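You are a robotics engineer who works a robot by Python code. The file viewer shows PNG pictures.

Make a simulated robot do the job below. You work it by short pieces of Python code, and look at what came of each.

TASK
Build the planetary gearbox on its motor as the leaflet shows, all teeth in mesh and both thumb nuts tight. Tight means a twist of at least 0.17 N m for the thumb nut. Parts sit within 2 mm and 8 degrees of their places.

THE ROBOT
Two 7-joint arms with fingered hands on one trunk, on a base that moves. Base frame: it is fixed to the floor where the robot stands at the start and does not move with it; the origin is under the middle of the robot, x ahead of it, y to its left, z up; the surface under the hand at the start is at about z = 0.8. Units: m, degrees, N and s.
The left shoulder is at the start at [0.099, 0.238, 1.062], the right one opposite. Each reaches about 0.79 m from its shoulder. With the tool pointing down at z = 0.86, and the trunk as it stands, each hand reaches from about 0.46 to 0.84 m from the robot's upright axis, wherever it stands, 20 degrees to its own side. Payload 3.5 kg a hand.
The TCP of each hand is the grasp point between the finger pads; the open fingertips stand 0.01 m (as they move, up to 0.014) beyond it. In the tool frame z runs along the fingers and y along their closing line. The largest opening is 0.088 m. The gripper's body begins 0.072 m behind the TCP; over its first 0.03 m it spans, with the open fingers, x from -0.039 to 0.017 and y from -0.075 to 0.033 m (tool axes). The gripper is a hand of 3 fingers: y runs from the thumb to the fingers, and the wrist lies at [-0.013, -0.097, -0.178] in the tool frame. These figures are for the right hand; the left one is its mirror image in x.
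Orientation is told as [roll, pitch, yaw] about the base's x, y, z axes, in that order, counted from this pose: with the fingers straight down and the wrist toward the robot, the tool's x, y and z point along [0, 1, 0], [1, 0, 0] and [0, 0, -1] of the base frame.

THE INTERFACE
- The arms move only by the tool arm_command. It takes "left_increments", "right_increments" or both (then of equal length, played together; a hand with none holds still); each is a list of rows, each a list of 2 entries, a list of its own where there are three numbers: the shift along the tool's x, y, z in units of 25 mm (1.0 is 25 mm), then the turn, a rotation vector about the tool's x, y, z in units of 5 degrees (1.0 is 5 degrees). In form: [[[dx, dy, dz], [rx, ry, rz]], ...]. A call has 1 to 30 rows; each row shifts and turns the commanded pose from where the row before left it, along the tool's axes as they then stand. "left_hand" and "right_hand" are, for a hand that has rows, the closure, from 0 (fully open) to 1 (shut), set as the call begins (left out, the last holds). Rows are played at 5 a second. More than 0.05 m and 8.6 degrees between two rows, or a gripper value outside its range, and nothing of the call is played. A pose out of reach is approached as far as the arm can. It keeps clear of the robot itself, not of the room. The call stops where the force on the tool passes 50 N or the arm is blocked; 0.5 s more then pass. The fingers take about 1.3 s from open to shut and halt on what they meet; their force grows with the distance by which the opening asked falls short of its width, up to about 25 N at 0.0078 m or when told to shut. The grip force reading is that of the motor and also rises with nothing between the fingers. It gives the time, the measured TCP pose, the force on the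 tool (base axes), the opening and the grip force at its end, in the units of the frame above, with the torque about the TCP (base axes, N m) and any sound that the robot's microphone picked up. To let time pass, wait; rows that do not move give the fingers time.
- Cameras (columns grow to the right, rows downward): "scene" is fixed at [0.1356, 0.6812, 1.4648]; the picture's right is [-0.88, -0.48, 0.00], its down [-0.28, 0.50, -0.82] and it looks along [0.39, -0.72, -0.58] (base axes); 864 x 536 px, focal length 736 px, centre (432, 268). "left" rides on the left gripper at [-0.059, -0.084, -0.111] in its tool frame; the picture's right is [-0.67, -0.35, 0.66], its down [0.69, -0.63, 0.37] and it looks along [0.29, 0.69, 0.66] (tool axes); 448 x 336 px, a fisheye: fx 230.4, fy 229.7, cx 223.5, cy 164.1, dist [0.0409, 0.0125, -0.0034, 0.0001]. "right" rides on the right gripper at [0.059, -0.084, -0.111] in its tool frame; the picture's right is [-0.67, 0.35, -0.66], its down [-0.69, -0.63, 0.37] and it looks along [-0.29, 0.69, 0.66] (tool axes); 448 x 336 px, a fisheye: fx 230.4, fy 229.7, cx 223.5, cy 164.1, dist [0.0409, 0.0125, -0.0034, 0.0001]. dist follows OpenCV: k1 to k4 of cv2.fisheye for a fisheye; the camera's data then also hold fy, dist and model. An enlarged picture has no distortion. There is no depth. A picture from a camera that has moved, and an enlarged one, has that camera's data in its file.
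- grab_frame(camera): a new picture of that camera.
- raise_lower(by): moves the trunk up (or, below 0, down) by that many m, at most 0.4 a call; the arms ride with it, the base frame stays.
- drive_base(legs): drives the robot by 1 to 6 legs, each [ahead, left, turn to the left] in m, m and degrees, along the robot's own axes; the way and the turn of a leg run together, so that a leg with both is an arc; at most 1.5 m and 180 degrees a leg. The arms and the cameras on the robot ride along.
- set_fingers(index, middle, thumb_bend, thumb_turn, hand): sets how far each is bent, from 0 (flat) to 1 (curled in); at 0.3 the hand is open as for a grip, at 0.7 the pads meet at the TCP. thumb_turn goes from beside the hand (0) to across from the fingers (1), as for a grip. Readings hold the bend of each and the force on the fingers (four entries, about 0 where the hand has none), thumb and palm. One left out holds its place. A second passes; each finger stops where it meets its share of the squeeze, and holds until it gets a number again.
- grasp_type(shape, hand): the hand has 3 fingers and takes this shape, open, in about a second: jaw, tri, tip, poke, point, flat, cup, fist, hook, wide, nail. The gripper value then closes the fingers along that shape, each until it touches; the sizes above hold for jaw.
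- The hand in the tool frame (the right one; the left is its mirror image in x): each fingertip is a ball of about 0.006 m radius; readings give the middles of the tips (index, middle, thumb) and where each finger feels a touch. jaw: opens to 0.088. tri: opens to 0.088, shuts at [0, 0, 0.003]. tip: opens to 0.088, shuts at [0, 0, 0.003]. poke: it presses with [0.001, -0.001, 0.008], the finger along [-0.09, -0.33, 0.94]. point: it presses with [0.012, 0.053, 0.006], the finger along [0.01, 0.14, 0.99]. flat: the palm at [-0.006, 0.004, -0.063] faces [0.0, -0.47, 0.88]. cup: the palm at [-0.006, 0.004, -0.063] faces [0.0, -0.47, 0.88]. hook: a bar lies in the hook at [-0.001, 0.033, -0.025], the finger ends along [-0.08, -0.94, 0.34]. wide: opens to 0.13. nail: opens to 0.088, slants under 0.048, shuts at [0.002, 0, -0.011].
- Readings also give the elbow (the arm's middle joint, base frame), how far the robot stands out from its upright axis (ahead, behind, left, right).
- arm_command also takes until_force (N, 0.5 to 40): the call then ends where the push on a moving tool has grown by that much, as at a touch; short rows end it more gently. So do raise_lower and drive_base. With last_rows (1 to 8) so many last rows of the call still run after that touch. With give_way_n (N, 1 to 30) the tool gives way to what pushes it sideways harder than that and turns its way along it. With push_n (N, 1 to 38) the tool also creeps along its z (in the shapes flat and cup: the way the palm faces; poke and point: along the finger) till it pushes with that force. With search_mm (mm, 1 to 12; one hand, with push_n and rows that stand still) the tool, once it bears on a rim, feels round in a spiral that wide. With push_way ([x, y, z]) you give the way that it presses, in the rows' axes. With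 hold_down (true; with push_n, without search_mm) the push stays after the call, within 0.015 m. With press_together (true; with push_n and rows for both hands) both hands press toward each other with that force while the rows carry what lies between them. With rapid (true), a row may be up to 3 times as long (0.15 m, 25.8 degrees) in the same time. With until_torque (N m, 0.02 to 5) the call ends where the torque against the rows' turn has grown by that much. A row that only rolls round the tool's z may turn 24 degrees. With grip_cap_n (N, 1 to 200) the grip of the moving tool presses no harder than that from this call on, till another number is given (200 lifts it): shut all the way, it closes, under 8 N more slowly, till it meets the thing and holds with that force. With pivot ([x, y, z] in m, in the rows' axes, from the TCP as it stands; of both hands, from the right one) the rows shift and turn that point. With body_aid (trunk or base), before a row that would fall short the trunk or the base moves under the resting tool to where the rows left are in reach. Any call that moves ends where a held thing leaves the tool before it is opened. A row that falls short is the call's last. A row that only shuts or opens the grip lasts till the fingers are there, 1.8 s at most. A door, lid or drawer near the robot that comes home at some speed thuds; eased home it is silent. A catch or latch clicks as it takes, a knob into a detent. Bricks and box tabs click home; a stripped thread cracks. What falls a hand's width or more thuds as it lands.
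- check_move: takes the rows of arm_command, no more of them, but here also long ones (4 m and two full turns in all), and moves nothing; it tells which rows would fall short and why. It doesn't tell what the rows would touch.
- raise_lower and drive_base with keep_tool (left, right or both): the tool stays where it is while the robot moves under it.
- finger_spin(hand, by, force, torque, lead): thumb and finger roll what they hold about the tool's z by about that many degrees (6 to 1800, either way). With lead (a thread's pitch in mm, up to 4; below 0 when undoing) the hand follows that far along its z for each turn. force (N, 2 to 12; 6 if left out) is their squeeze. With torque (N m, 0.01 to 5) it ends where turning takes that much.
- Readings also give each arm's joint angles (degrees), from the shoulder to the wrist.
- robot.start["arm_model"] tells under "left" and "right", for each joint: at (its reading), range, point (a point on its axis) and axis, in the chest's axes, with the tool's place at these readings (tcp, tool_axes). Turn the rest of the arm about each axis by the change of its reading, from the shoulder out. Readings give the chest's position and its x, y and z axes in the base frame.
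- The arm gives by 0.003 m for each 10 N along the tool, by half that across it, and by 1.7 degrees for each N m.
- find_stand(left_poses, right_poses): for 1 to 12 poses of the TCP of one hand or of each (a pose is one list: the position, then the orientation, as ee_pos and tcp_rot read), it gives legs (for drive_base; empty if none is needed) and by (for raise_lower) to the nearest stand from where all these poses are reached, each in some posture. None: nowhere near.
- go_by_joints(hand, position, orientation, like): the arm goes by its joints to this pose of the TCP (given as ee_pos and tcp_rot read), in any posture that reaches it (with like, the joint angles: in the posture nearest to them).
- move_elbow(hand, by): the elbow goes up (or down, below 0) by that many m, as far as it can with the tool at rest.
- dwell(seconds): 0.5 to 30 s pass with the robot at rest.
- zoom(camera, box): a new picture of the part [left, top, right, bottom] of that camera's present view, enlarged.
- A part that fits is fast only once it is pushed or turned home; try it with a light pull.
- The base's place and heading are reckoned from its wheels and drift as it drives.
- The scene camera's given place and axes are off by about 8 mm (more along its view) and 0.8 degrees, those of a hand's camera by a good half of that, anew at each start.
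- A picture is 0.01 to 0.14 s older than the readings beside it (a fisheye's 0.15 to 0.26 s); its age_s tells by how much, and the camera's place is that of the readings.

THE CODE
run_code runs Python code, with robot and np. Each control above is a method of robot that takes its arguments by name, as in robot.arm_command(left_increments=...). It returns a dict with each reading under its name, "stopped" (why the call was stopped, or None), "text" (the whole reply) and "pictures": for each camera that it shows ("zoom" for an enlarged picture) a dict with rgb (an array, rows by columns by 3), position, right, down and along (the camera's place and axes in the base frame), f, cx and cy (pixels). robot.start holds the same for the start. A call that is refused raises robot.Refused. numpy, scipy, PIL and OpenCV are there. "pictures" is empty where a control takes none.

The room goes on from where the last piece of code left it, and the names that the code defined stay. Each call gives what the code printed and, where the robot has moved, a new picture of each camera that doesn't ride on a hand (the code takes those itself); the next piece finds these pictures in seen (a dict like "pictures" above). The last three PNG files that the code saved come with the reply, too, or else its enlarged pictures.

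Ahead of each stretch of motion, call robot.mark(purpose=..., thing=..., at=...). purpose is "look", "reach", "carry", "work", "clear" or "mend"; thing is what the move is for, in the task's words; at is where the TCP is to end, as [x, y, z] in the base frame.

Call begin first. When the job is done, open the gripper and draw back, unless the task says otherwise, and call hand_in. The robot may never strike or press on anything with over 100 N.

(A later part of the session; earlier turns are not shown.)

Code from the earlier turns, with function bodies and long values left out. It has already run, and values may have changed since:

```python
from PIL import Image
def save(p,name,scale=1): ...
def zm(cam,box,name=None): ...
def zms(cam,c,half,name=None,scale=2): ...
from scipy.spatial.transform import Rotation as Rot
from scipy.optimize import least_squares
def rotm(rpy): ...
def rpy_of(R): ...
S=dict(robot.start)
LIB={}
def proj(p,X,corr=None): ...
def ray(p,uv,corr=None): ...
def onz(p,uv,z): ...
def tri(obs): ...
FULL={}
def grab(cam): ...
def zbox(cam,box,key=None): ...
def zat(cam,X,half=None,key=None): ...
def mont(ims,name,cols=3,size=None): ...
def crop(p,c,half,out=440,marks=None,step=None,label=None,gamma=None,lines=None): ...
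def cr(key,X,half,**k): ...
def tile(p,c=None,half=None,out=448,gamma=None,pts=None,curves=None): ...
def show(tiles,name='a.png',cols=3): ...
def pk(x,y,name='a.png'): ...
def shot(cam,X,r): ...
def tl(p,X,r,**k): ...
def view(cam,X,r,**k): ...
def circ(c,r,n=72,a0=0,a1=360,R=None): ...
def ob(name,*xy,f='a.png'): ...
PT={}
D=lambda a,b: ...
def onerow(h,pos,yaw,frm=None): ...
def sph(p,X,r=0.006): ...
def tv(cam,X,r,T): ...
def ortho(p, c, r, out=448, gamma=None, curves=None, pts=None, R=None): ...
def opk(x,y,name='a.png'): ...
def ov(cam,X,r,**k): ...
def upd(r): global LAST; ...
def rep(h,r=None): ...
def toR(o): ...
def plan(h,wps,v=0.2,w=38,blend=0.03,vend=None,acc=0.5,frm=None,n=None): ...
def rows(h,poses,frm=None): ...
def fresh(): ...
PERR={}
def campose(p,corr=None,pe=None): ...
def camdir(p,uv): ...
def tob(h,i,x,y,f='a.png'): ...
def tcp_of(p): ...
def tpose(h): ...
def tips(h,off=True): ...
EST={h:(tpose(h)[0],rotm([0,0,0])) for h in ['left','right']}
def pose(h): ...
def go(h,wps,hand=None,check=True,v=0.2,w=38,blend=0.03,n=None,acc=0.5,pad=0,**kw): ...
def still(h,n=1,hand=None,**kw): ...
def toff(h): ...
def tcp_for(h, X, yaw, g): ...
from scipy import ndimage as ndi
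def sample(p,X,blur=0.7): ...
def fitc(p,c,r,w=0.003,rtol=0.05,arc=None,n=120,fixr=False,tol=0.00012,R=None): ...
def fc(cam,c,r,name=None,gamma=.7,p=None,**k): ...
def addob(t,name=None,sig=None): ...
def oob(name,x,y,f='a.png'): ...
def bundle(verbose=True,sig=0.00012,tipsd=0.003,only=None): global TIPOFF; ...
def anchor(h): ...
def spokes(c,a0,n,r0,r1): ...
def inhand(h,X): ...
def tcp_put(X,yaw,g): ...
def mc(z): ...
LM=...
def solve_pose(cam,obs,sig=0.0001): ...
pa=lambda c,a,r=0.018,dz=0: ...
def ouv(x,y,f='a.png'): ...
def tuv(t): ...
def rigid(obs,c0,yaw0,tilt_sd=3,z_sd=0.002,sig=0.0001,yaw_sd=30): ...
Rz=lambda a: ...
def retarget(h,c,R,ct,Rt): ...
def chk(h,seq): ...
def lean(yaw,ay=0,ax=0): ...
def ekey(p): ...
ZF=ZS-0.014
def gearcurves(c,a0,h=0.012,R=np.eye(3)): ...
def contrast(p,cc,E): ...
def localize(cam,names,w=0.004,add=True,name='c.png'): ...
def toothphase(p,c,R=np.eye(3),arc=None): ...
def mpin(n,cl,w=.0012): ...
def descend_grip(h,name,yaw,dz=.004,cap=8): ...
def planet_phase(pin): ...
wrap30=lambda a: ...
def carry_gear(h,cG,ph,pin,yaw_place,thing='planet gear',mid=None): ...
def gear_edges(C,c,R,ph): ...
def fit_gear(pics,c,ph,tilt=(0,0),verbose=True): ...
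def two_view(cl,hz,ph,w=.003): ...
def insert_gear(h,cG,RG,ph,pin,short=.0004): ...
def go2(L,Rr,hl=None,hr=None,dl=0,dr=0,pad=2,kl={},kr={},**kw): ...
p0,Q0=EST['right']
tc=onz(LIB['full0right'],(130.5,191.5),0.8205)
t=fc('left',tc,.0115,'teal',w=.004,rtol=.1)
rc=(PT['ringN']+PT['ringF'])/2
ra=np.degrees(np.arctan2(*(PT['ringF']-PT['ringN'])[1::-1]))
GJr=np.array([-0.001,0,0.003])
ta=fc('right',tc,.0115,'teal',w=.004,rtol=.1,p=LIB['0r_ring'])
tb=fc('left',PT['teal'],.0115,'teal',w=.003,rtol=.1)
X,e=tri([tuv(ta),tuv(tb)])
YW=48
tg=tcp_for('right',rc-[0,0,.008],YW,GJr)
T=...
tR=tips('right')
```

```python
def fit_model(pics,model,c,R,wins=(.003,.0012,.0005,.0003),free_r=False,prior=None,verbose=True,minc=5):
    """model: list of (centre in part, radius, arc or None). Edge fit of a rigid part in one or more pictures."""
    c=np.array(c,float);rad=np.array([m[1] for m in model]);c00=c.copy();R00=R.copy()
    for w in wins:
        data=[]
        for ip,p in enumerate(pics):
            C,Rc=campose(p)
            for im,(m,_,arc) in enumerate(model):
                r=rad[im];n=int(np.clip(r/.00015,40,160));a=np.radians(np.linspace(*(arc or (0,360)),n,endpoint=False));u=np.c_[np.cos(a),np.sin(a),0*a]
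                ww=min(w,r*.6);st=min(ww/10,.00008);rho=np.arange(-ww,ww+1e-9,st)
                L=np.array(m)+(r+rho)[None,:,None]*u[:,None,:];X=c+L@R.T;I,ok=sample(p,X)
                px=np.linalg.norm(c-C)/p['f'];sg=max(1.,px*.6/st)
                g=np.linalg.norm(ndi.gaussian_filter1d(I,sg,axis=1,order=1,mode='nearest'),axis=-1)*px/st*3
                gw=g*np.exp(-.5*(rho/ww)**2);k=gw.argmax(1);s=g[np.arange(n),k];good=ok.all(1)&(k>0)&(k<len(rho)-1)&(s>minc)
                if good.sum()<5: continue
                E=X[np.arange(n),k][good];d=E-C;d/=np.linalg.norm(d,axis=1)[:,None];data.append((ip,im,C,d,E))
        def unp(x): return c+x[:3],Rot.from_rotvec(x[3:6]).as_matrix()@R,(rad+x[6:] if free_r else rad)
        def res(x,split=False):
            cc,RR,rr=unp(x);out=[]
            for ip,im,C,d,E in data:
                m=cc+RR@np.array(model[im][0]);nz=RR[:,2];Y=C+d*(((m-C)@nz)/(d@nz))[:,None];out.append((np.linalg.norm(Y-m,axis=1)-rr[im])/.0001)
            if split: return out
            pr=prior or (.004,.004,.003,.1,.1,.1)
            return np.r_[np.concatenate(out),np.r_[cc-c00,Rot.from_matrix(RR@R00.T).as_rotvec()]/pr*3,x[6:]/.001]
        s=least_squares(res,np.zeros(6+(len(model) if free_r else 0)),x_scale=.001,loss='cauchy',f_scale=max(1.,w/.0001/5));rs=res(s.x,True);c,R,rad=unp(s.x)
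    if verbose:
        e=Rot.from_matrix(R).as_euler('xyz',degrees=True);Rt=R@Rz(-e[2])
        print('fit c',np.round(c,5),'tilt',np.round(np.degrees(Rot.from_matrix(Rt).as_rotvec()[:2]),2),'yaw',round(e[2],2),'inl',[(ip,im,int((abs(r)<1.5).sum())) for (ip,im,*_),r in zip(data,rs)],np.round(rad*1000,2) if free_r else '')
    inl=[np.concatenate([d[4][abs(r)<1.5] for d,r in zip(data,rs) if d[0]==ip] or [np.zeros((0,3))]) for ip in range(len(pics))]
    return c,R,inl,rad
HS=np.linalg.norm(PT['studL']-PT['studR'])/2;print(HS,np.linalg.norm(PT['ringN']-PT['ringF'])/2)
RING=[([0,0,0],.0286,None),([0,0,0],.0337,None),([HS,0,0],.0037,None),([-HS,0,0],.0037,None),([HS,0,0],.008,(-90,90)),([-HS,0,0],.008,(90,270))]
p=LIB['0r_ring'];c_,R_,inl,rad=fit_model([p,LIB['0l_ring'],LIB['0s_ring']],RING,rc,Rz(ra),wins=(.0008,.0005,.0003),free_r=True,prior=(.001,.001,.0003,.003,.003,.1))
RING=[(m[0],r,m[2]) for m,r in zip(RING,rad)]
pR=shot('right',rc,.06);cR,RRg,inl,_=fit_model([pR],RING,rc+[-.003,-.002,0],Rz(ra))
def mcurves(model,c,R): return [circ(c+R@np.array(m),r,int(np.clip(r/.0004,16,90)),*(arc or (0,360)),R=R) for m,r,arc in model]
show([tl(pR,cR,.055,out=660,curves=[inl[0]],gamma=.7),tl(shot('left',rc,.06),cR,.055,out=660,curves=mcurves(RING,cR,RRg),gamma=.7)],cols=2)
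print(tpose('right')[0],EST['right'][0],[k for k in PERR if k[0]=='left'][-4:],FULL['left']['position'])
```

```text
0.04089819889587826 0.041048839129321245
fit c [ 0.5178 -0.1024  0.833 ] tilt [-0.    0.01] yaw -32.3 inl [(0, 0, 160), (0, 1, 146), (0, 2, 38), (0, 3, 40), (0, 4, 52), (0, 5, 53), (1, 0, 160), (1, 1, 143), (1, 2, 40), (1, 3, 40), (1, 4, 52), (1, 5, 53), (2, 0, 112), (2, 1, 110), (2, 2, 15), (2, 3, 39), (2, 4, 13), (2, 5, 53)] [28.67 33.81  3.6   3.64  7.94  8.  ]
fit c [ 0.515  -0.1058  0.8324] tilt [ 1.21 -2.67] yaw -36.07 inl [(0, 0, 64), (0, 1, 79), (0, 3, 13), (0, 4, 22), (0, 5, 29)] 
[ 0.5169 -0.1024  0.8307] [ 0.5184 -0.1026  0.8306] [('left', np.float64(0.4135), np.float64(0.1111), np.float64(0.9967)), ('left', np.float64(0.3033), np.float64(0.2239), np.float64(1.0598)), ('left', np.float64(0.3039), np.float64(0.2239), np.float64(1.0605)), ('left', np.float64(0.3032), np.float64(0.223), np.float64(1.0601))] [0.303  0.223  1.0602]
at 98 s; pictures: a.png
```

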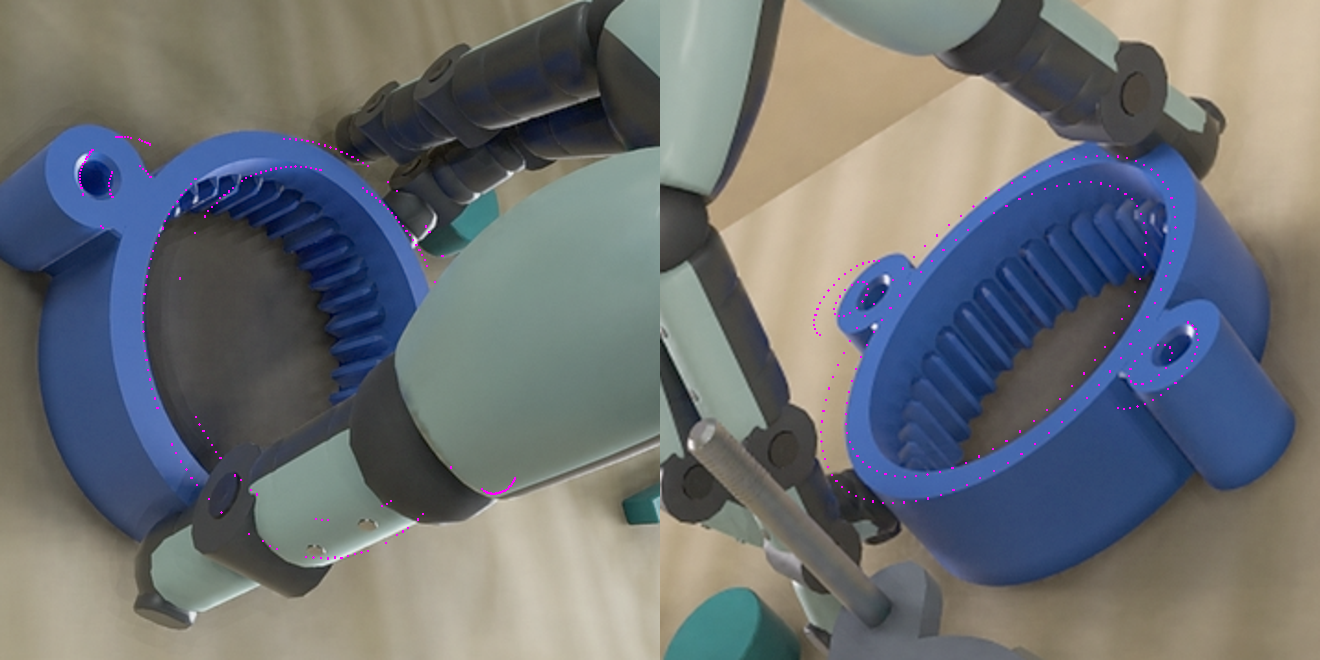

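```python
oF,oN,oNr=pk(873,293),pk(1173,345),pk(100,175)
kk=[k for k in PERR if k[0]=='left'][-3]
Ctrue=np.array(kk[1:])+PERR[kk][:3];PERR[ekey(FULL['left'])]=np.r_[Ctrue-FULL['left']['position'],PERR[kk][3:]]
for n,q in (('gA','qA'),('gB','qB'),('gC','qC')): PT[n]=np.r_[PT[q][:2],PT['sunM'][2]];LM[n]=.00707
localize('left',['nutB','teal','studL','studR','sunM','gA','gB'],name='c.png',add=False,w=.001)
c1,R1=rigid([([HS,0,0],*oF),([-HS,0,0],*oN),([-HS,0,0],*oNr)],rc,ra,tilt_sd=2,sig=.0005)
pLf=shot('left',c1,.06)
cR,RRg,inl,_=fit_model([pR],RING,c1,R1,wins=(.002,.001,.0005,.0003))
cR2,RRg2,inl2,_=fit_model([pLf],RING,c1,R1,wins=(.002,.001,.0005,.0003))
show([tl(pR,cR,.055,out=660,curves=[inl[0]],gamma=.7),tl(pLf,cR,.055,out=660,curves=[inl2[0]],gamma=.7)],cols=2)
```

```text
left pose err [ 1.56 -0.68  0.45] [-0.11 -0.11 -0.02] sd [0.3  0.32 0.36] res {'nutB': 0.04, 'teal': 0.05, 'studL': 0.28, 'studR': 0.24, 'sunM': 0.05, 'gA': 0.24, 'gB': 0.13}
left pose err [ 1.52 -0.59  0.52] [-0.12 -0.1  -0.03] sd [0.31 0.33 0.36] res {'nutB': 0.06, 'teal': 0.07, 'studL': 0.28, 'studR': 0.23, 'sunM': 0.05, 'gA': 0.24, 'gB': 0.13}
c [ 0.5097 -0.1045  0.8333] d [-8.12 -2.07  0.28] sd [0.39 0.44 0.47] tilt/yaw [ -0.05  -0.08 -35.58] sd [1.65 1.24 0.48] res [0.01, 0.43, 0.43]
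fit c [ 0.5086 -0.1049  0.8333] tilt [-0.07  0.63] yaw -35.8 inl [(0, 0, 110), (0, 1, 113), (0, 3, 39), (0, 4, 16), (0, 5, 53)] 
fit c [ 0.5102 -0.1048  0.8332] tilt [0.08 0.13] yaw -35.89 inl [(0, 0, 160), (0, 1, 143), (0, 2, 39), (0, 3, 40), (0, 4, 52), (0, 5, 53)]
at 98 s; pictures: c.png, a.png
```

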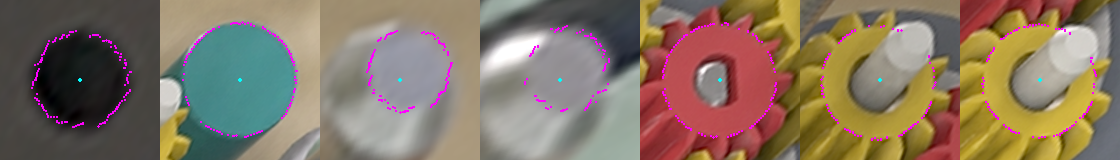

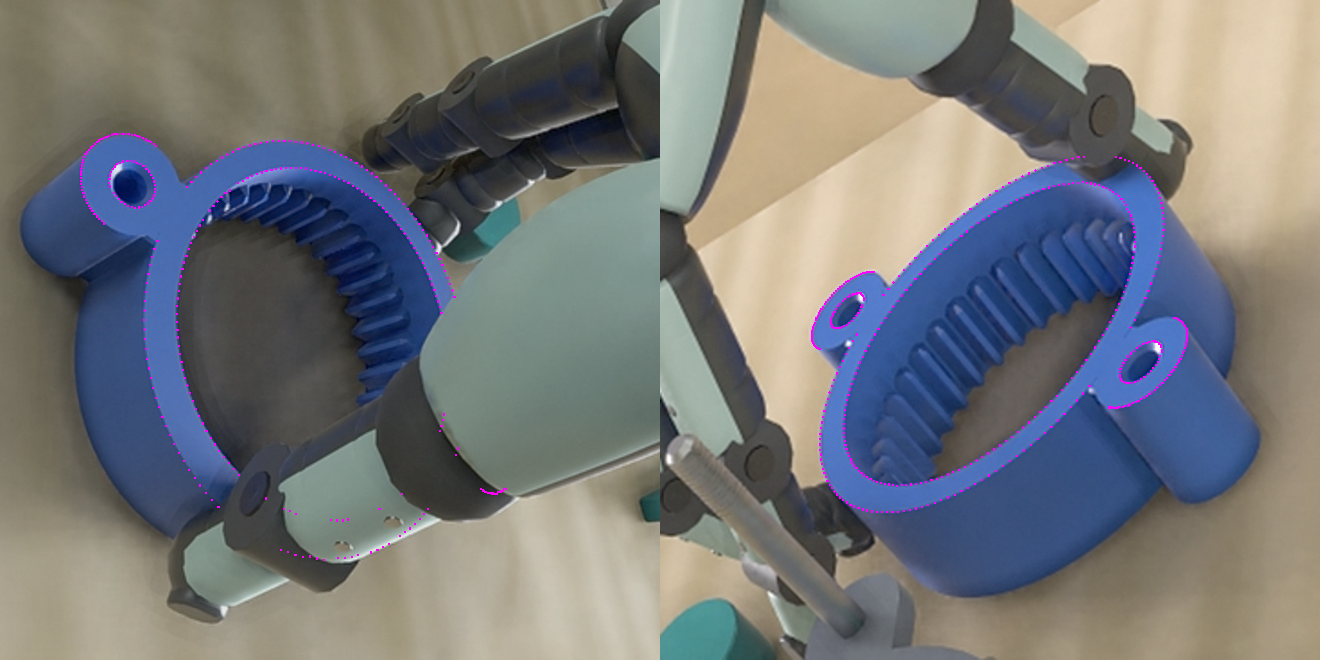

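```python
ma=np.degrees(np.arctan2(*(PT['studL']-PT['studR'])[1::-1]));ZT=PT['studL'][2];HR=0.0235
hz=mc(ZT+.003+HR);p0,Q0=EST['right']
p1,Q1=retarget('right',cR2,RRg2,hz,Rz(ma-180));print(p1,rpy_of(Q1))
robot.mark(purpose='carry',thing='ring gear',at=[float(x) for x in p1-[0,0,.041]])
go('right',[(np.r_[p0[:2],p1[2]+.012],25),(p1+[0,0,.022],Q1),(p1,Q1)],v=0.12,w=35,blend=.035,pad=2,acc=.3);print(S['right_touch'])
fresh();localize('right',['nutA','nutB','teal','lidF','lidN','gtop','studL','studR'],name='b.png',add=False)
localize('left',['nutB','teal','sunM','gA','gB'],name='c.png',add=False,w=.002)
pR=shot('right',hz,.06);pLf=shot('left',hz,.06)
cR,RRg,inl,_=fit_model([pR],RING,hz,Rz(ma-180),wins=(.003,.002,.001,.0005,.0003))
cR2,RRg2,inl2,_=fit_model([pLf],RING,hz,Rz(ma-180),wins=(.003,.002,.001,.0005,.0003))
show([tl(pR,hz-[0,0,.01],.06,out=660,curves=[inl[0]],gamma=.7),tl(pLf,hz-[0,0,.01],.06,out=660,curves=[inl2[0]],gamma=.7)],cols=2)
```

```text
[0.4976 0.0255 0.9314] [-0.1464 -0.0306 -4.174 ]
15 rows t=101.4 stop=None pos=[0.4973, 0.0286, 0.9321] rot=[-0.2, -0.3, -4.2] F=[0.0, 0.4, -0.7] M=[-0.01, -0.02, -0.05] w=0.0668 grip=13.7 ff=[2.3, 7.0, 0.1, 0.0, 8.9, 0.0]
   tips=[[0.0051, 0.0354, 0.0049], [-0.01, 0.0287, 0.0048], [0.0018, -0.038, 0.0038]] q=[118.0, 36.7, -85.0, 109.9, -145.3, 104.4, -107.6]
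[[0.0047, 0.0311, 0.0014], [-0.0083, 0.0283, 0.0077], [0.0018, -0.0371, 0.0008]]
right pose err [ 2.28  2.33 -5.4 ] [-0.07 -0.02 -0.13] sd [0.38 0.17 0.7 ] res {'nutA': 0.03, 'studL': 0.03}
right pose err [ 2.35  2.32 -5.38] [-0.08 -0.01 -0.11] sd [0.38 0.17 0.7 ] res {'nutA': 0.03, 'studL': 0.03}
left pose err [ 0.32 -0.64  1.12] [-0.04 -0.02  0.  ] sd [0.84 0.84 0.85] res {'sunM': 0.01}
left pose err [ 0.9  -1.11  0.82] [-0.01 -0.03 -0.02] sd [0.68 0.67 0.69] res {'sunM': 0.1, 'gA': 0.08, 'gB': 0.06}
fit c [0.4896 0.0324 0.9372] tilt [1.86 1.46] yaw -89.05 inl [(0, 0, 80), (0, 1, 83), (0, 3, 18), (0, 4, 19), (0, 5, 28)] 
fit c [0.4936 0.0288 0.9332] tilt [-1.11  1.65] yaw -87.34 inl [(0, 0, 92), (0, 1, 101), (0, 2, 5), (0, 3, 24), (0, 4, 14), (0, 5, 26)]
at 101 s; pictures: scene, b.png, c.png, a.png
```

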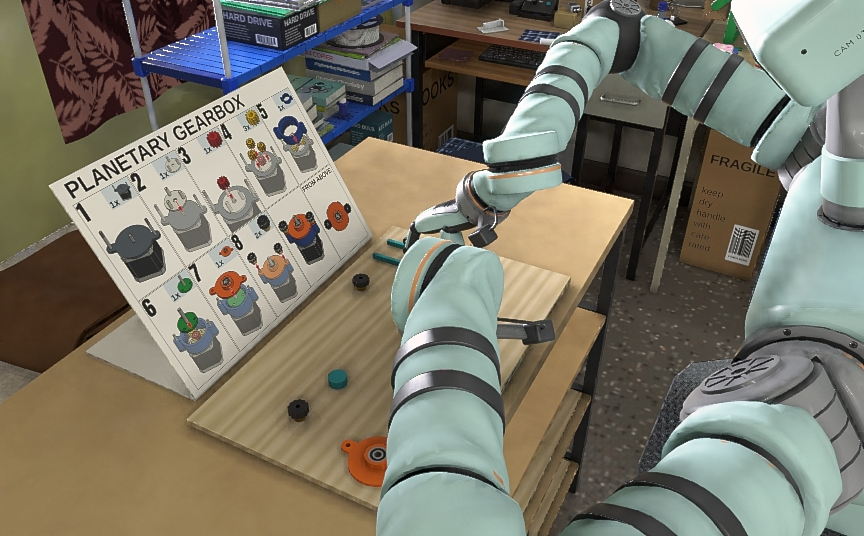

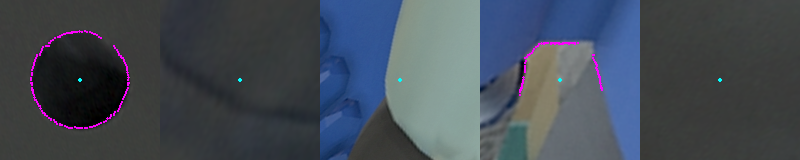

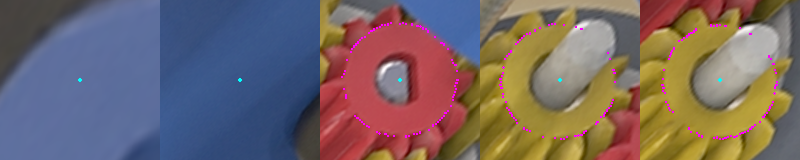

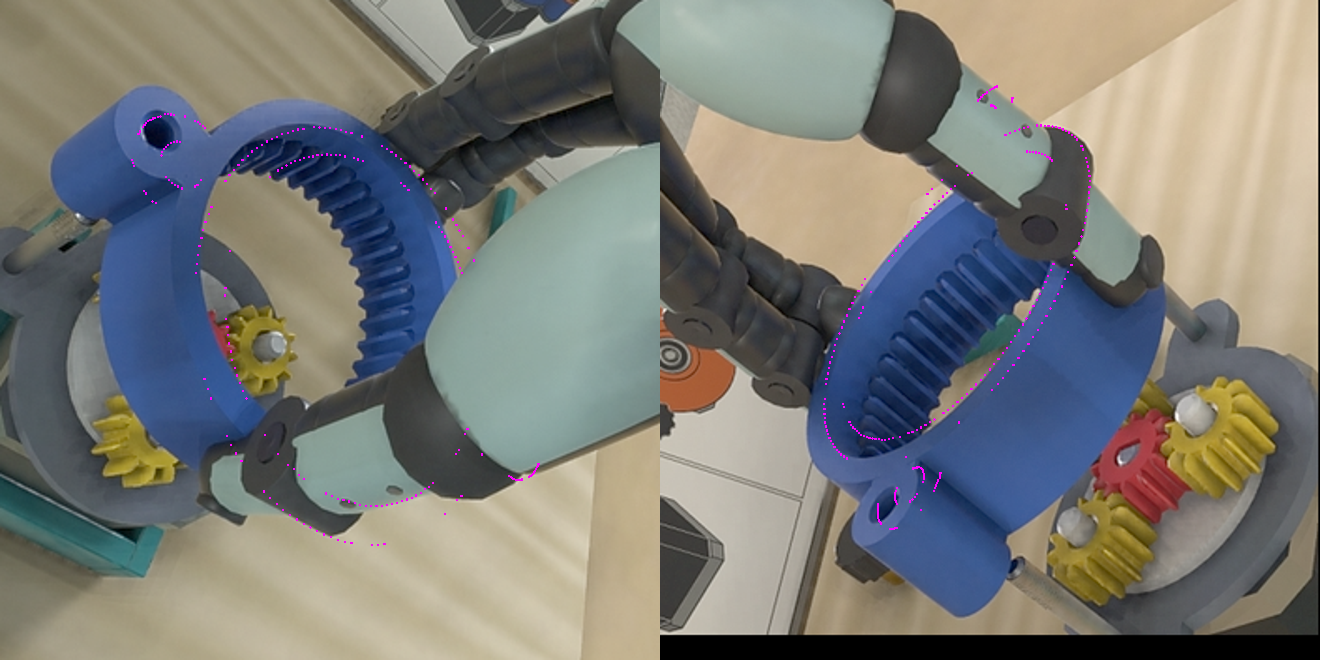

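```python
t=fc('scene',[0.5676,0.1465,PT['teal'][2]],.0117,'teal2',w=.002,rtol=.03,arc=(200,400));PT['teal2']=t['cc'];LM['teal2']=.01175
PERR.pop(ekey(FULL['right']),None)
Image.fromarray(FULL['right']['rgb']).resize((896,672),Image.LANCZOS).save('c.png')
T=[t,fc('right',PT['teal2'],.01175,'teal2',rtol=.01),fc('right',PT['gC'],.00707,'gC',rtol=0,fixr=True),fc('right',PT['qC'],.00198,'qC',rtol=0,fixr=True,w=.002),fc('right',PT['nutA'],.00265,'nutA',rtol=.02),ov('right',mc(ZF),.055,gamma=.7,curves=[circ(mc(ZF),.0337),circ(np.r_[PT['studL'][:2],ZF],.008),circ(np.r_[PT['studL'][:2],ZF],.0025)])]
show(T)
```

```text
scene teal2 c [0.5703 0.1449 0.8215] d [ 2.72 -1.62] r 12.038 n 36
right teal2 c [0.5731 0.1438 0.8215] d [ 2.76 -1.06] r 11.952 n 114
right gC c [0.5015 0.0161 0.8844] d [0.96 0.18] r 7.07 n 52
right qC c [0.5015 0.016  0.8894] d [0.98 0.08] r 1.98 n 116
right nutA c [0.5789 0.2148 0.8286] d [1.43 1.24] r 2.753 n 115
at 101 s; pictures: c.png, a.png
```

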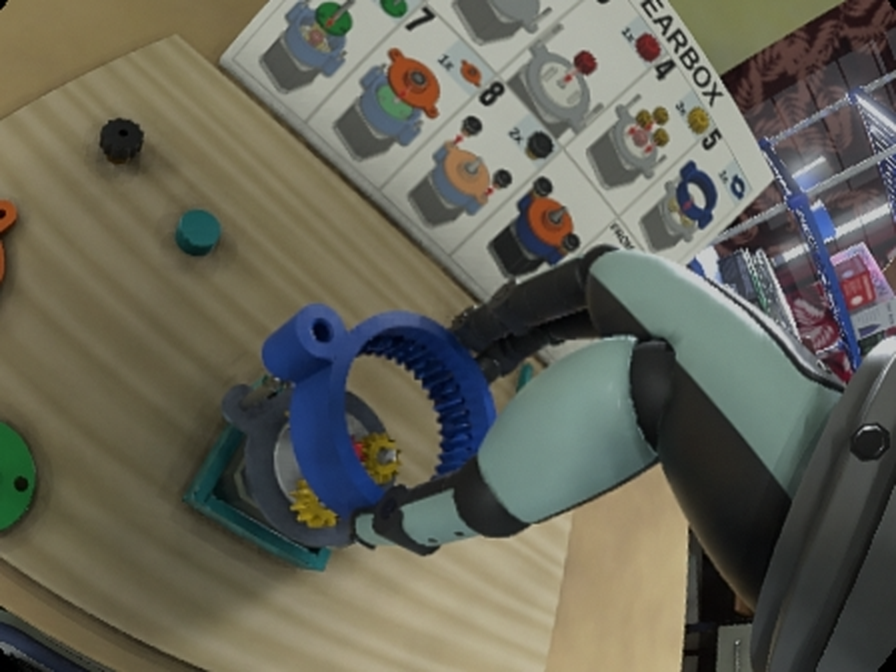

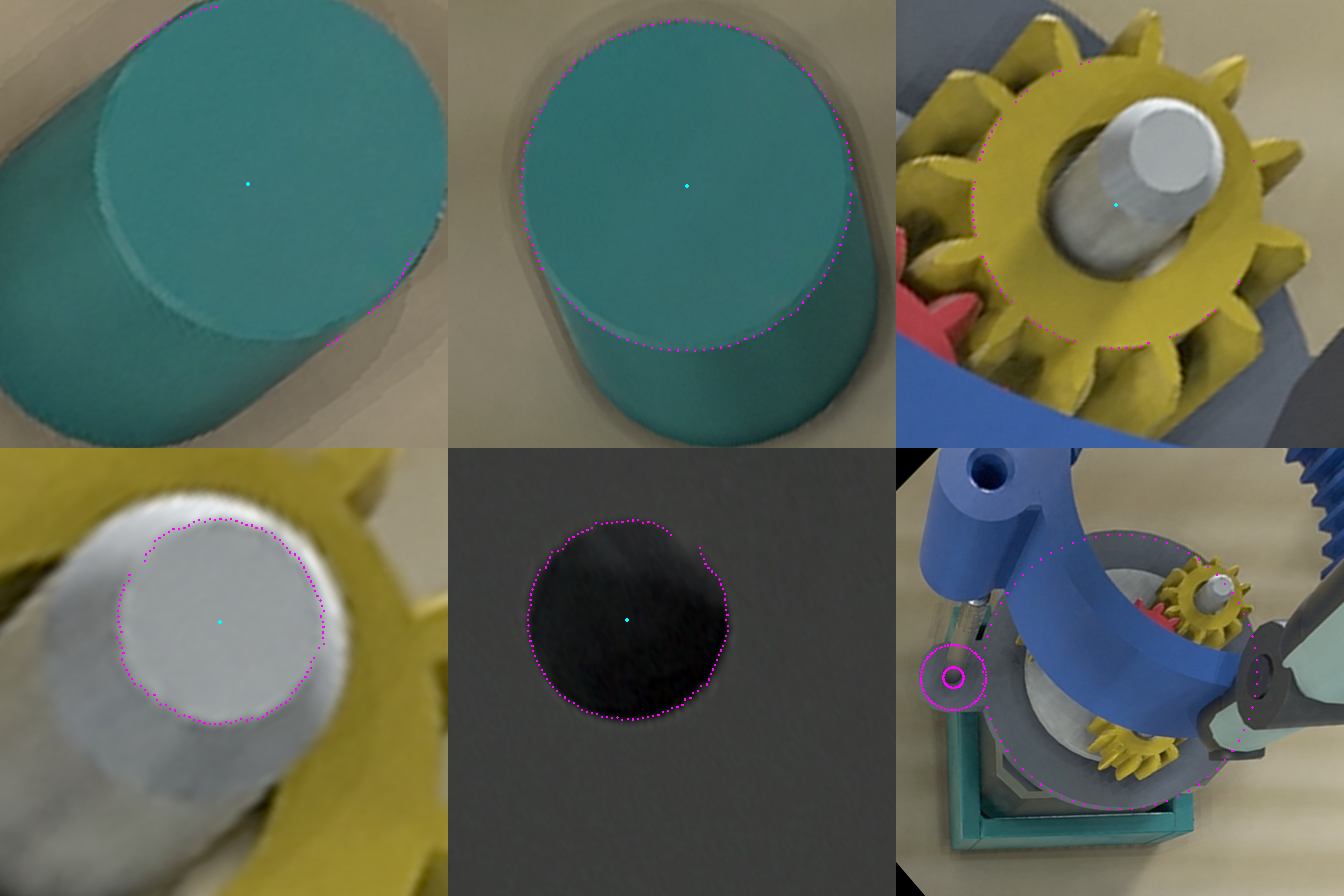

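```python
t=fc('scene',[0.5716,0.1433,PT['teal'][2]],.0118,'teal2',w=.001,rtol=.02);PT['teal2']=t['cc'];LM['teal2']=t['rr']
def loc_edges(cam,items,wins=(.0015,.0008,.0004,.00025),name='b.png',minc=5):
    """items: list of (zoom centre, zoom radius, [(centre, r, arc), ...]) of things that stand still"""
    pics=[shot(cam,X,r) for X,r,_ in items];k=ekey(pics[0]);PERR.setdefault(k,np.zeros(6))
    for w in wins:
        data=[]
        for p,(_,_,cs) in zip(pics,items):
            C,Rc=campose(p)
            for m,r,arc in cs:
                n=int(np.clip(r/.00015*(1 if arc is None else (arc[1]-arc[0])/360),30,120));a=np.radians(np.linspace(*(arc or (0,360)),n,endpoint=False));u=np.c_[np.cos(a),np.sin(a),0*a]
                ww=min(w,r*.6);st=min(ww/10,.00008);rho=np.arange(-ww,ww+1e-9,st);X=np.array(m)+(r+rho)[None,:,None]*u[:,None,:];I,ok=sample(p,X)
                px=np.linalg.norm(m-C)/p['f'];g=np.linalg.norm(ndi.gaussian_filter1d(I,max(1.,px*.6/st),axis=1,order=1,mode='nearest'),axis=-1)*px/st*3
                kk=(g*np.exp(-.5*(rho/ww)**2)).argmax(1);s=g[np.arange(n),kk];good=ok.all(1)&(kk>0)&(kk<len(rho)-1)&(s>minc)
                if good.sum()<5: continue
                E=X[np.arange(n),kk][good];d=(E-C)@Rc;data.append((p,np.array(m),r,d))
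        def res(e,split=False):
            C,Rc=campose(pics[0],None,e);out=[];Ys=[]
            for p,m,r,d in data:
                dd=d@Rc.T;Y=C+dd*((m[2]-C[2])/dd[:,2])[:,None];out.append((np.linalg.norm(Y-m,axis=1)-r)/.0001);Ys.append(Y)
            if split: return out,Ys
            return np.r_[np.concatenate(out),3*e[:3]/.0012,3*e[3:]/np.radians(.12)]
        s=least_squares(res,PERR[k],x_scale=.001,loss='cauchy' ,f_scale=max(1.,w/.0001/4));PERR[k]=s.x
    out,Ys=res(s.x,True)
    print(cam,'pose err',np.round(s.x[:3]*1000,2),np.round(np.degrees(s.x[3:]),2),'inl',[f'{int((abs(r)<1.5).sum())}/{len(r)}' for r in out])
    show([tl(p,X,r*.9,out=330,gamma=.7,curves=[Y[abs(o)<1.5] for d,Y,o in zip(data,Ys,out) if d[0] is p]) for p,(X,r,_) in zip(pics,items)],name,cols=4)
def lmi(n): return (PT[n],LM[n]+.004,[(PT[n],LM[n],None)])
def base(n): return np.r_[PT[n][:2],ZF]
solve_pose('right',[('teal2',*tuv(T[1])),('qC',*tuv(T[3])),('nutA',*tuv(T[4]))])
loc_edges('right',[lmi('teal2'),lmi('nutA'),lmi('qC'),(mc(ZF),.05,[(mc(ZF),.0338,(-30,20)),(mc(ZF),.0338,(110,215)),(base('studL'),.008,(40,180)),(base('studL'),.0025,(100,230))])],wins=(.0008,.0004,.00025))
loc_edges('left',[lmi('sunM'),lmi('qA'),lmi('qB'),(mc(ZF),.05,[(mc(ZF),.0338,(80,250)),(base('studR'),.008,(180,300)),(base('studR'),.0025,(100,200))])],wins=(.0008,.0004,.00025),name='c.png')
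show([tl(pR,hz-[0,0,.01],.06,out=660,gamma=.7),tl(pLf,hz-[0,0,.01],.06,out=660,gamma=.7)],cols=2)
```

```text
scene teal2 c [0.5717 0.1433 0.8215] d [ 0.07 -0.04] r 11.893 n 113
right pose err [-0.51 -0.41 -0.79] [-0.05  0.08  0.  ] sd [0.22 0.27 0.37] res {'teal2': 0.19, 'qC': 0.04, 'nutA': 0.11}
right pose err [-0.35 -0.56 -1.24] [ 0.03 -0.02  0.13] inl ['79/79', '29/30', '25/30', '29/29', '64/65', '29/29', '30/30']
left pose err [ 1.45 -1.56 -0.5 ] [-0.23 -0.05 -0.02] inl ['45/45', '27/27', '28/28', '93/93', '29/29', '30/30']
at 101 s; pictures: b.png, c.png, a.png
```

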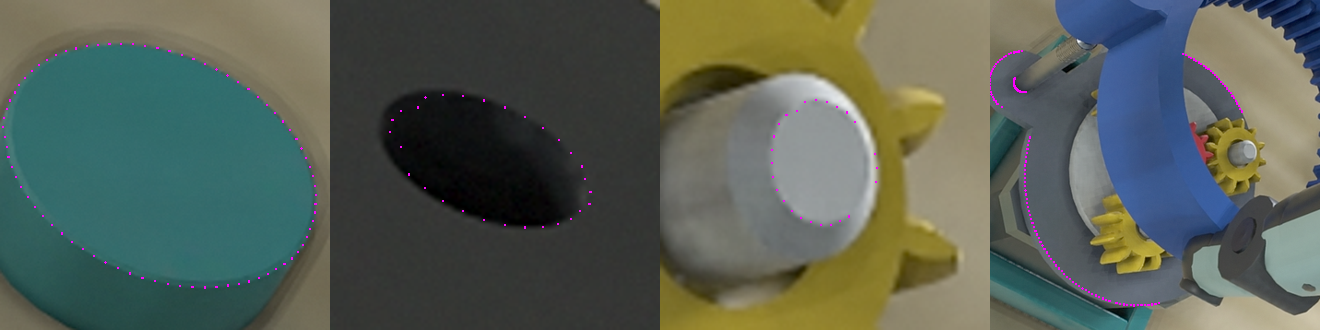

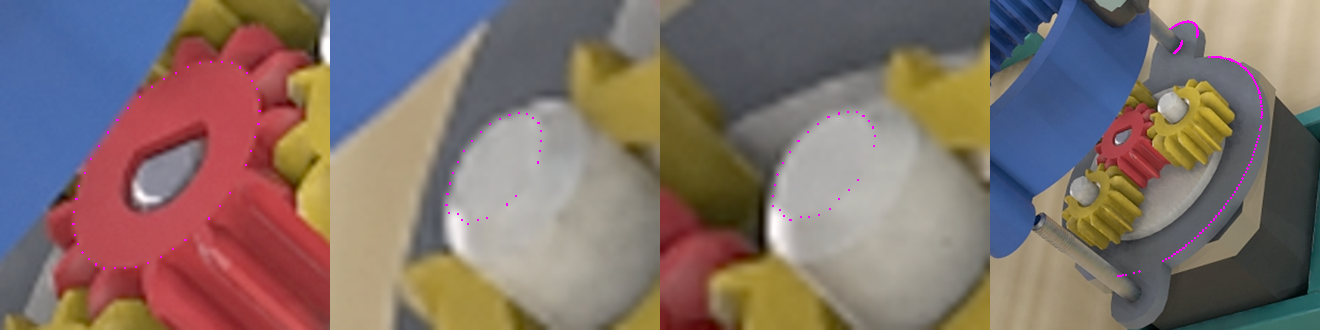

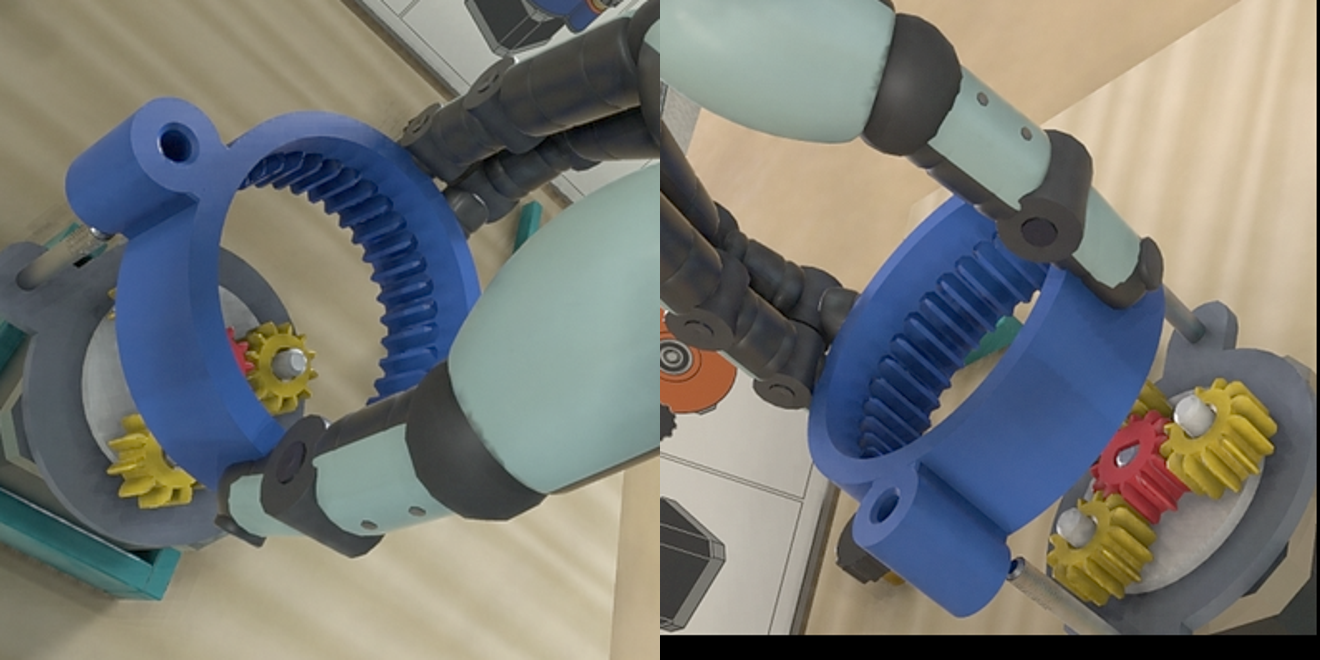

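```python
Xe,e=tri([pk(176,143),pk(883,505)]);print(Xe,e,(Xe-np.r_[PT['studL'][:2],hz[2]])*1000)
RINGv=[RING[0],RING[1],RING[3],RING[5]]
def multi(pics,model,starts,**k):
    best=None
    for c0,R0_ in starts:
        o=fit_model(pics,model,c0,R0_,verbose=False,**k);n=sum(len(i) for i in o[2])
        if best is None or n>best[0]: best=(n,o)
    print('best',best[0]);return fit_model(pics,model,best[1][0],best[1][1],wins=(.0004,.00025))
st=[]
for dyaw in (-3,0,3):
    for tx in (-4,0,4):
        for ty in (-4,0,4):
            R_=Rot.from_euler('xy',[tx,ty],degrees=True).as_matrix()@Rz(ma-180+dyaw);st.append((Xe+R_@[HS,0,0],R_))
cR,RRg,inl,_=multi([pR,pLf],RINGv,st,wins=(.0015,.0008,.0004))
for s_,n in ((-1,'studL'),(1,'studR')): print(n,(cR+RRg@[s_*HS,0,-HR]-PT[n])*1000)
show([tl(pR,hz-[0,0,.01],.06,out=660,curves=[inl[0],circ(cR+RRg@[-HS,0,-HR],.008,R=RRg)],gamma=.7),tl(pLf,hz-[0,0,.01],.06,out=660,curves=[inl[1],circ(cR+RRg@[-HS,0,-HR],.008,R=RRg)],gamma=.7)],cols=2)
```

```text
[0.4934 0.0747 0.9353] [3.904802928859757e-06, 3.904802928731559e-06] [3.8227 3.1299 1.2396]
best 636
fit c [0.4957 0.0333 0.9328] tilt [2.26 0.26] yaw -87.77 inl [(0, 0, 115), (0, 1, 105), (0, 2, 38), (0, 3, 53), (1, 0, 123), (1, 1, 121), (1, 2, 40), (1, 3, 53)] 
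studL [4.4674 3.4697 3.4383]
studR [4.8942 3.5494 0.2478]
at 101 s; pictures: a.png
```

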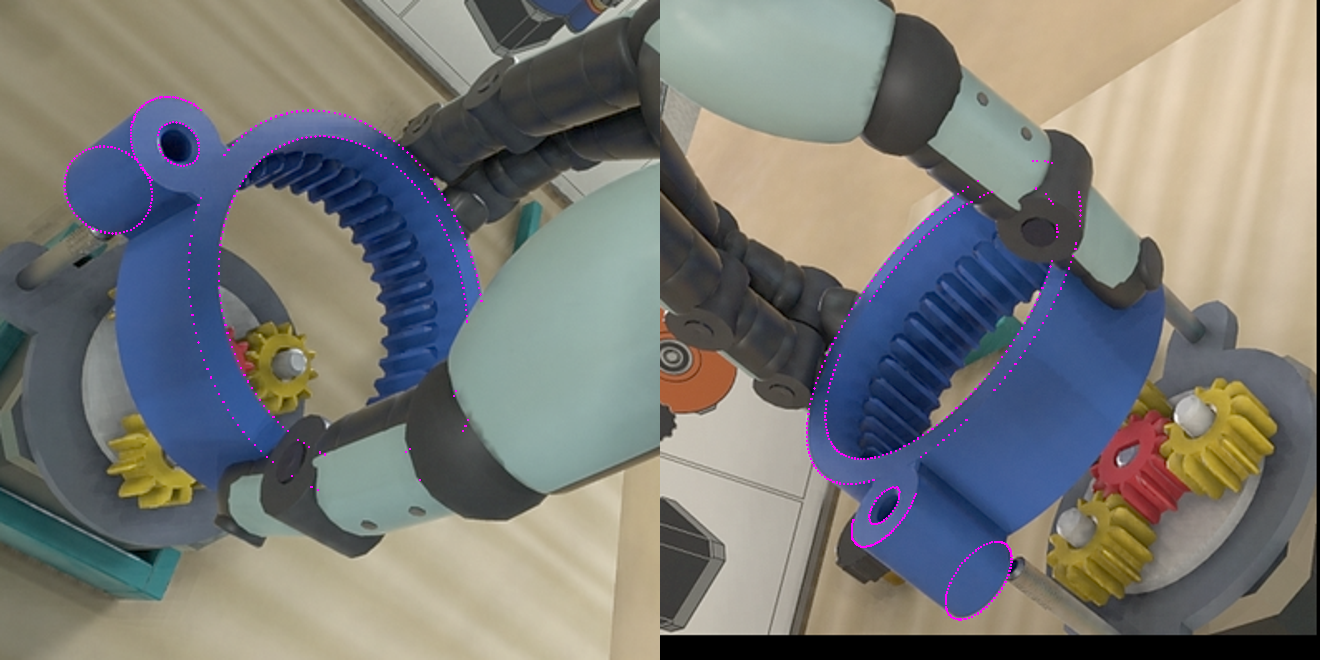

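```python
anchor('right');print('in hand',inhand('right',cR)*1000,EST['right'][0])
hz=mc(ZT+.002+HR);Rt=Rz(ma-180)
p1,Q1=retarget('right',cR,RRg,hz,Rt)
go('right',[(p1,Q1)],v=0.02,w=8,pad=2);print(S['right_touch'])
def relocR():
    solve_pose('right',[(n,*tuv(fc('right',PT[n],LM[n],n,rtol=.02,w=.004))) for n in ('teal2','nutA')])
    loc_edges('right',[lmi('teal2'),lmi('nutA'),lmi('qC'),(mc(ZF),.05,[(mc(ZF),.0338,(-30,20)),(mc(ZF),.0338,(110,215)),(base('studL'),.008,(40,180)),(base('studL'),.0025,(100,230))])],wins=(.0015,.0008,.0004,.00025))
def relocL(): loc_edges('left',[lmi('sunM'),lmi('qA'),lmi('qB'),(mc(ZF),.05,[(mc(ZF),.0338,(80,250)),(base('studR'),.008,(180,300)),(base('studR'),.0025,(100,200))])],wins=(.0015,.0008,.0004,.00025),name='c.png')
fresh();relocR();relocL()
pR=shot('right',hz,.06);pLf=shot('left',hz,.06)
cR,RRg,inl,_=multi([pR,pLf],RINGv,[(hz+[a,b,0],Rt) for a in(-.0015,0,.0015) for b in (-.0015,0,.0015)],wins=(.0015,.0008,.0004))
for s_,n in ((-1,'studL'),(1,'studR')): print(n,(cR+RRg@[s_*HS,0,-HR]-PT[n])*1000)
show([tl(pR,hz-[0,0,.01],.06,out=660,curves=[inl[0],circ(cR+RRg@[-HS,0,-HR],.008,R=RRg)],gamma=.7),tl(pLf,hz-[0,0,.01],.06,out=660,curves=[inl[1],circ(cR+RRg@[-HS,0,-HR],.008,R=RRg)],gamma=.7)],cols=2)
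anchor('right');print('in hand',inhand('right',cR)*1000,EST['right'][0],p1)
```

```text
in hand [ 6.8412 -1.5119 -0.9414] [0.4967 0.0263 0.9319]
4 rows t=102.3 stop=None pos=[0.4908, 0.0253, 0.9323] rot=[-2.4, -0.4, -4.6] F=[0.3, 0.3, -0.1] M=[-0.01, -0.03, -0.01] w=0.0659 grip=13.4 ff=[2.1, 7.7, 0.1, 0.1, 9.5, 0.0]
   tips=[[0.0038, 0.0351, 0.0051], [-0.01, 0.0287, 0.0048], [0.0009, -0.0377, 0.0042]] q=[119.5, 35.9, -86.2, 109.9, -144.7, 106.3, -108.1]
[[0.0041, 0.0301, 0.0026], [-0.0075, 0.0268, 0.0086], [0.0011, -0.0371, 0.0021]]
right teal2 c [0.5707 0.1431 0.8215] d [-0.93 -0.2 ] r 11.908 n 113
right nutA c [0.5765 0.2138 0.8286] d [-0.94  0.24] r 2.747 n 115
right pose err [ 1.51  0.48 -0.94] [-0.02 -0.01 -0.05] sd [0.5  0.31 0.58] res {'teal2': 0.04, 'nutA': 0.04}
right pose err [ 1.36  0.03 -0.72] [ 0.04 -0.1   0.12] inl ['79/79', '25/30', '25/30', '24/24', '65/65', '30/30', '30/30']
left pose err [ 0.07 -0.35  0.67] [-0.1  -0.18 -0.01] inl ['36/36', '29/30', '28/29', '93/93', '30/30', '30/30']
best 628
fit c [0.4901 0.0306 0.9336] tilt [0.88 0.16] yaw -89.41 inl [(0, 0, 113), (0, 1, 103), (0, 2, 40), (0, 3, 53), (1, 0, 125), (1, 1, 109), (1, 2, 40), (1, 3, 53)] 
studL [0.0815 0.2381 3.2039]
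studR [-1.8284  0.2058  1.9866]
in hand [ 6.5667 -2.2495 -1.719 ] [0.4919 0.0238 0.9322] [0.4919 0.0237 0.9324]
at 102 s; pictures: scene, b.png, c.png, a.png
```

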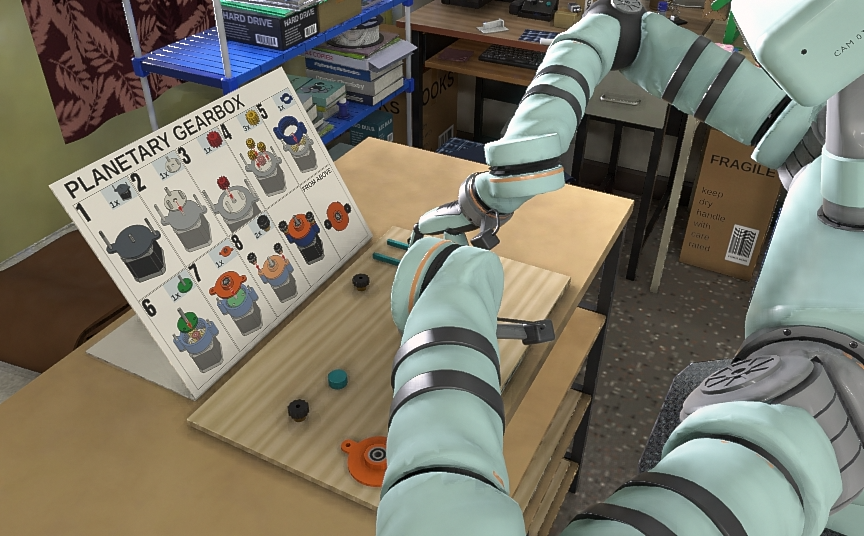

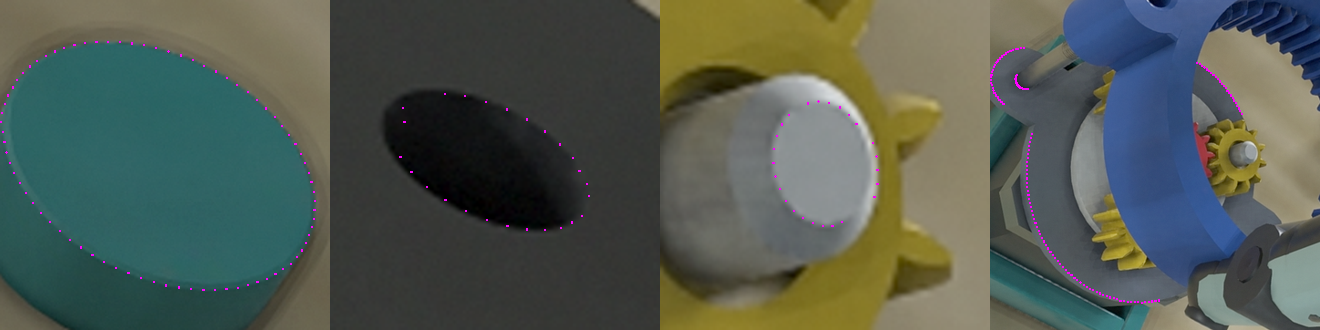

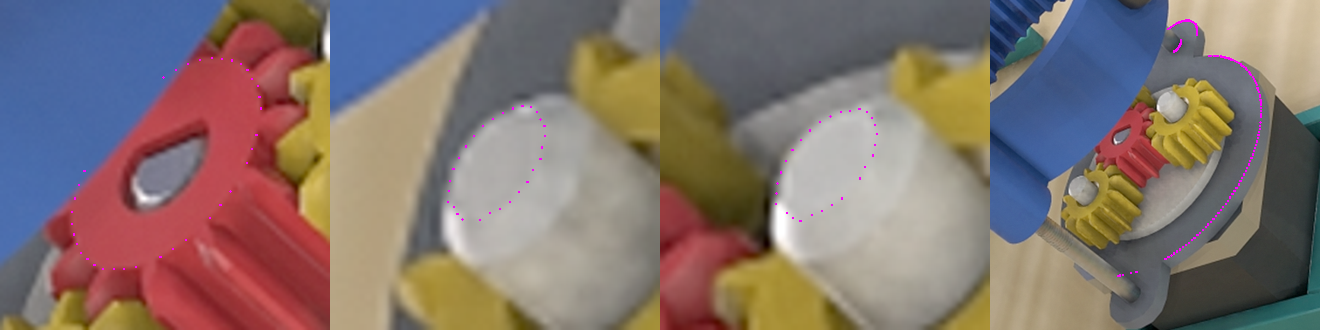

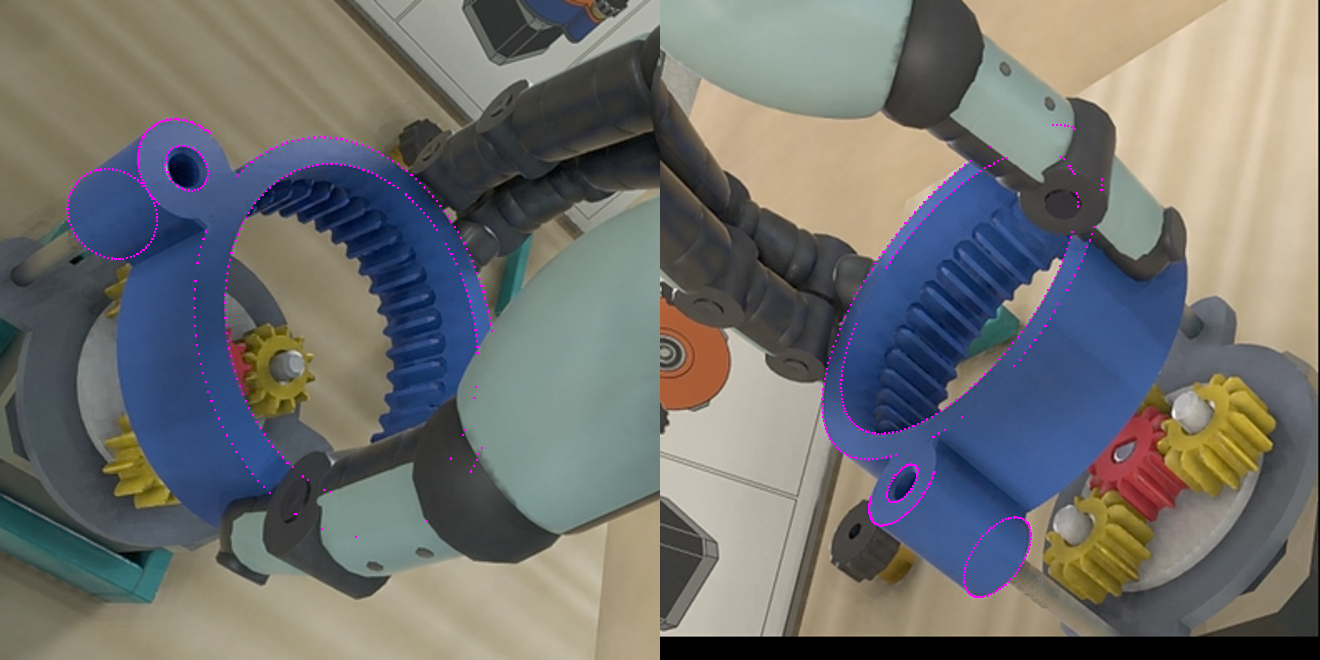

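```python
hz=mc(ZT+.001+HR)
p1,Q1=retarget('right',cR,RRg,hz,Rt)
go('right',[(p1,Q1),(p1-[0,0,.021],Q1)],v=0.016,w=6,blend=.0005,until_force=3,pad=2);print(S['right_touch'],S.get('right_mean force'))
hz=hz-[0,0,.021]
fresh()
solve_pose('right',[(n,*tuv(fc('right',PT[n],LM[n],n,rtol=.02,w=.004))) for n in ('teal2','nutA')])
loc_edges('right',[lmi('teal2'),lmi('nutA'),(mc(ZF),.05,[(mc(ZF),.0338,(110,215)),(base('studL'),.008,(60,180)),(base('studL'),.0025,(100,230))])])
loc_edges('left',[lmi('nutB'),(mc(ZF),.05,[(mc(ZF),.0338,(90,220))])],name='c.png')
pR=shot('right',hz,.06);pLf=shot('left',hz,.06)
cR,RRg,inl,_=multi([pR,pLf],RINGv,[(hz+[0,0,b],Rt) for b in (-.0015,0,.0015,.003)],wins=(.0015,.0008,.0004))
for s_,n in ((-1,'studL'),(1,'studR')): print(n,(cR+RRg@[s_*HS,0,-HR]-PT[n])*1000)
show([tl(pR,hz-[0,0,.01],.06,out=660,curves=[inl[0]],gamma=.7),tl(pLf,hz-[0,0,.01],.06,out=660,curves=[inl[1]],gamma=.7)],cols=2)
```

```text
10 rows t=104.5 stop=None pos=[0.4926, 0.0251, 0.9103] rot=[-3.3, -0.7, -3.4] F=[-0.3, -1.0, 0.9] M=[-0.05, -0.02, -0.08] w=0.0649 grip=14.1 ff=[1.8, 9.0, 0.1, 0.0, 9.2, 0.0]
   tips=[[0.0042, 0.0337, 0.005], [-0.01, 0.0287, 0.0048], [0.0004, -0.037, 0.0027]] q=[117.9, 34.6, -88.3, 109.9, -146.9, 104.7, -107.0]
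[[0.0043, 0.0311, 0.0008], [-0.0079, 0.0283, 0.0095], [0.0008, -0.0361, 0.0018]] [-0.15, -1.47, 0.69]
right teal2 c [0.5722 0.1446 0.8215] d [0.5  1.37] r 11.928 n 113
right nutA c [0.5781 0.2155 0.8286] d [0.62 1.96] r 2.753 n 110
right pose err [ 0.49 -0.95 -1.15] [-0.05  0.01 -0.03] sd [0.47 0.28 0.55] res {'teal2': 0.02, 'nutA': 0.02}
right pose err [ 0.6  -1.59 -0.74] [0.07 0.09 0.17] inl ['79/79', '24/30', '62/65', '28/28', '30/30']
left pose err [ 0.28 -0.58  1.29] [-0.01 -0.01 -0.01] inl ['30/30', '67/67']
best 633
fit c [0.4914 0.0301 0.9122] tilt [2.12 0.56] yaw -87.51 inl [(0, 0, 113), (0, 1, 104), (0, 2, 38), (0, 3, 53), (1, 0, 128), (1, 1, 109), (1, 2, 40), (1, 3, 53)] 
studL [ -0.1478   0.2159 -17.3021]
studR [  0.6408   0.3036 -20.3153]
at 105 s; pictures: scene, b.png, c.png, a.png
```

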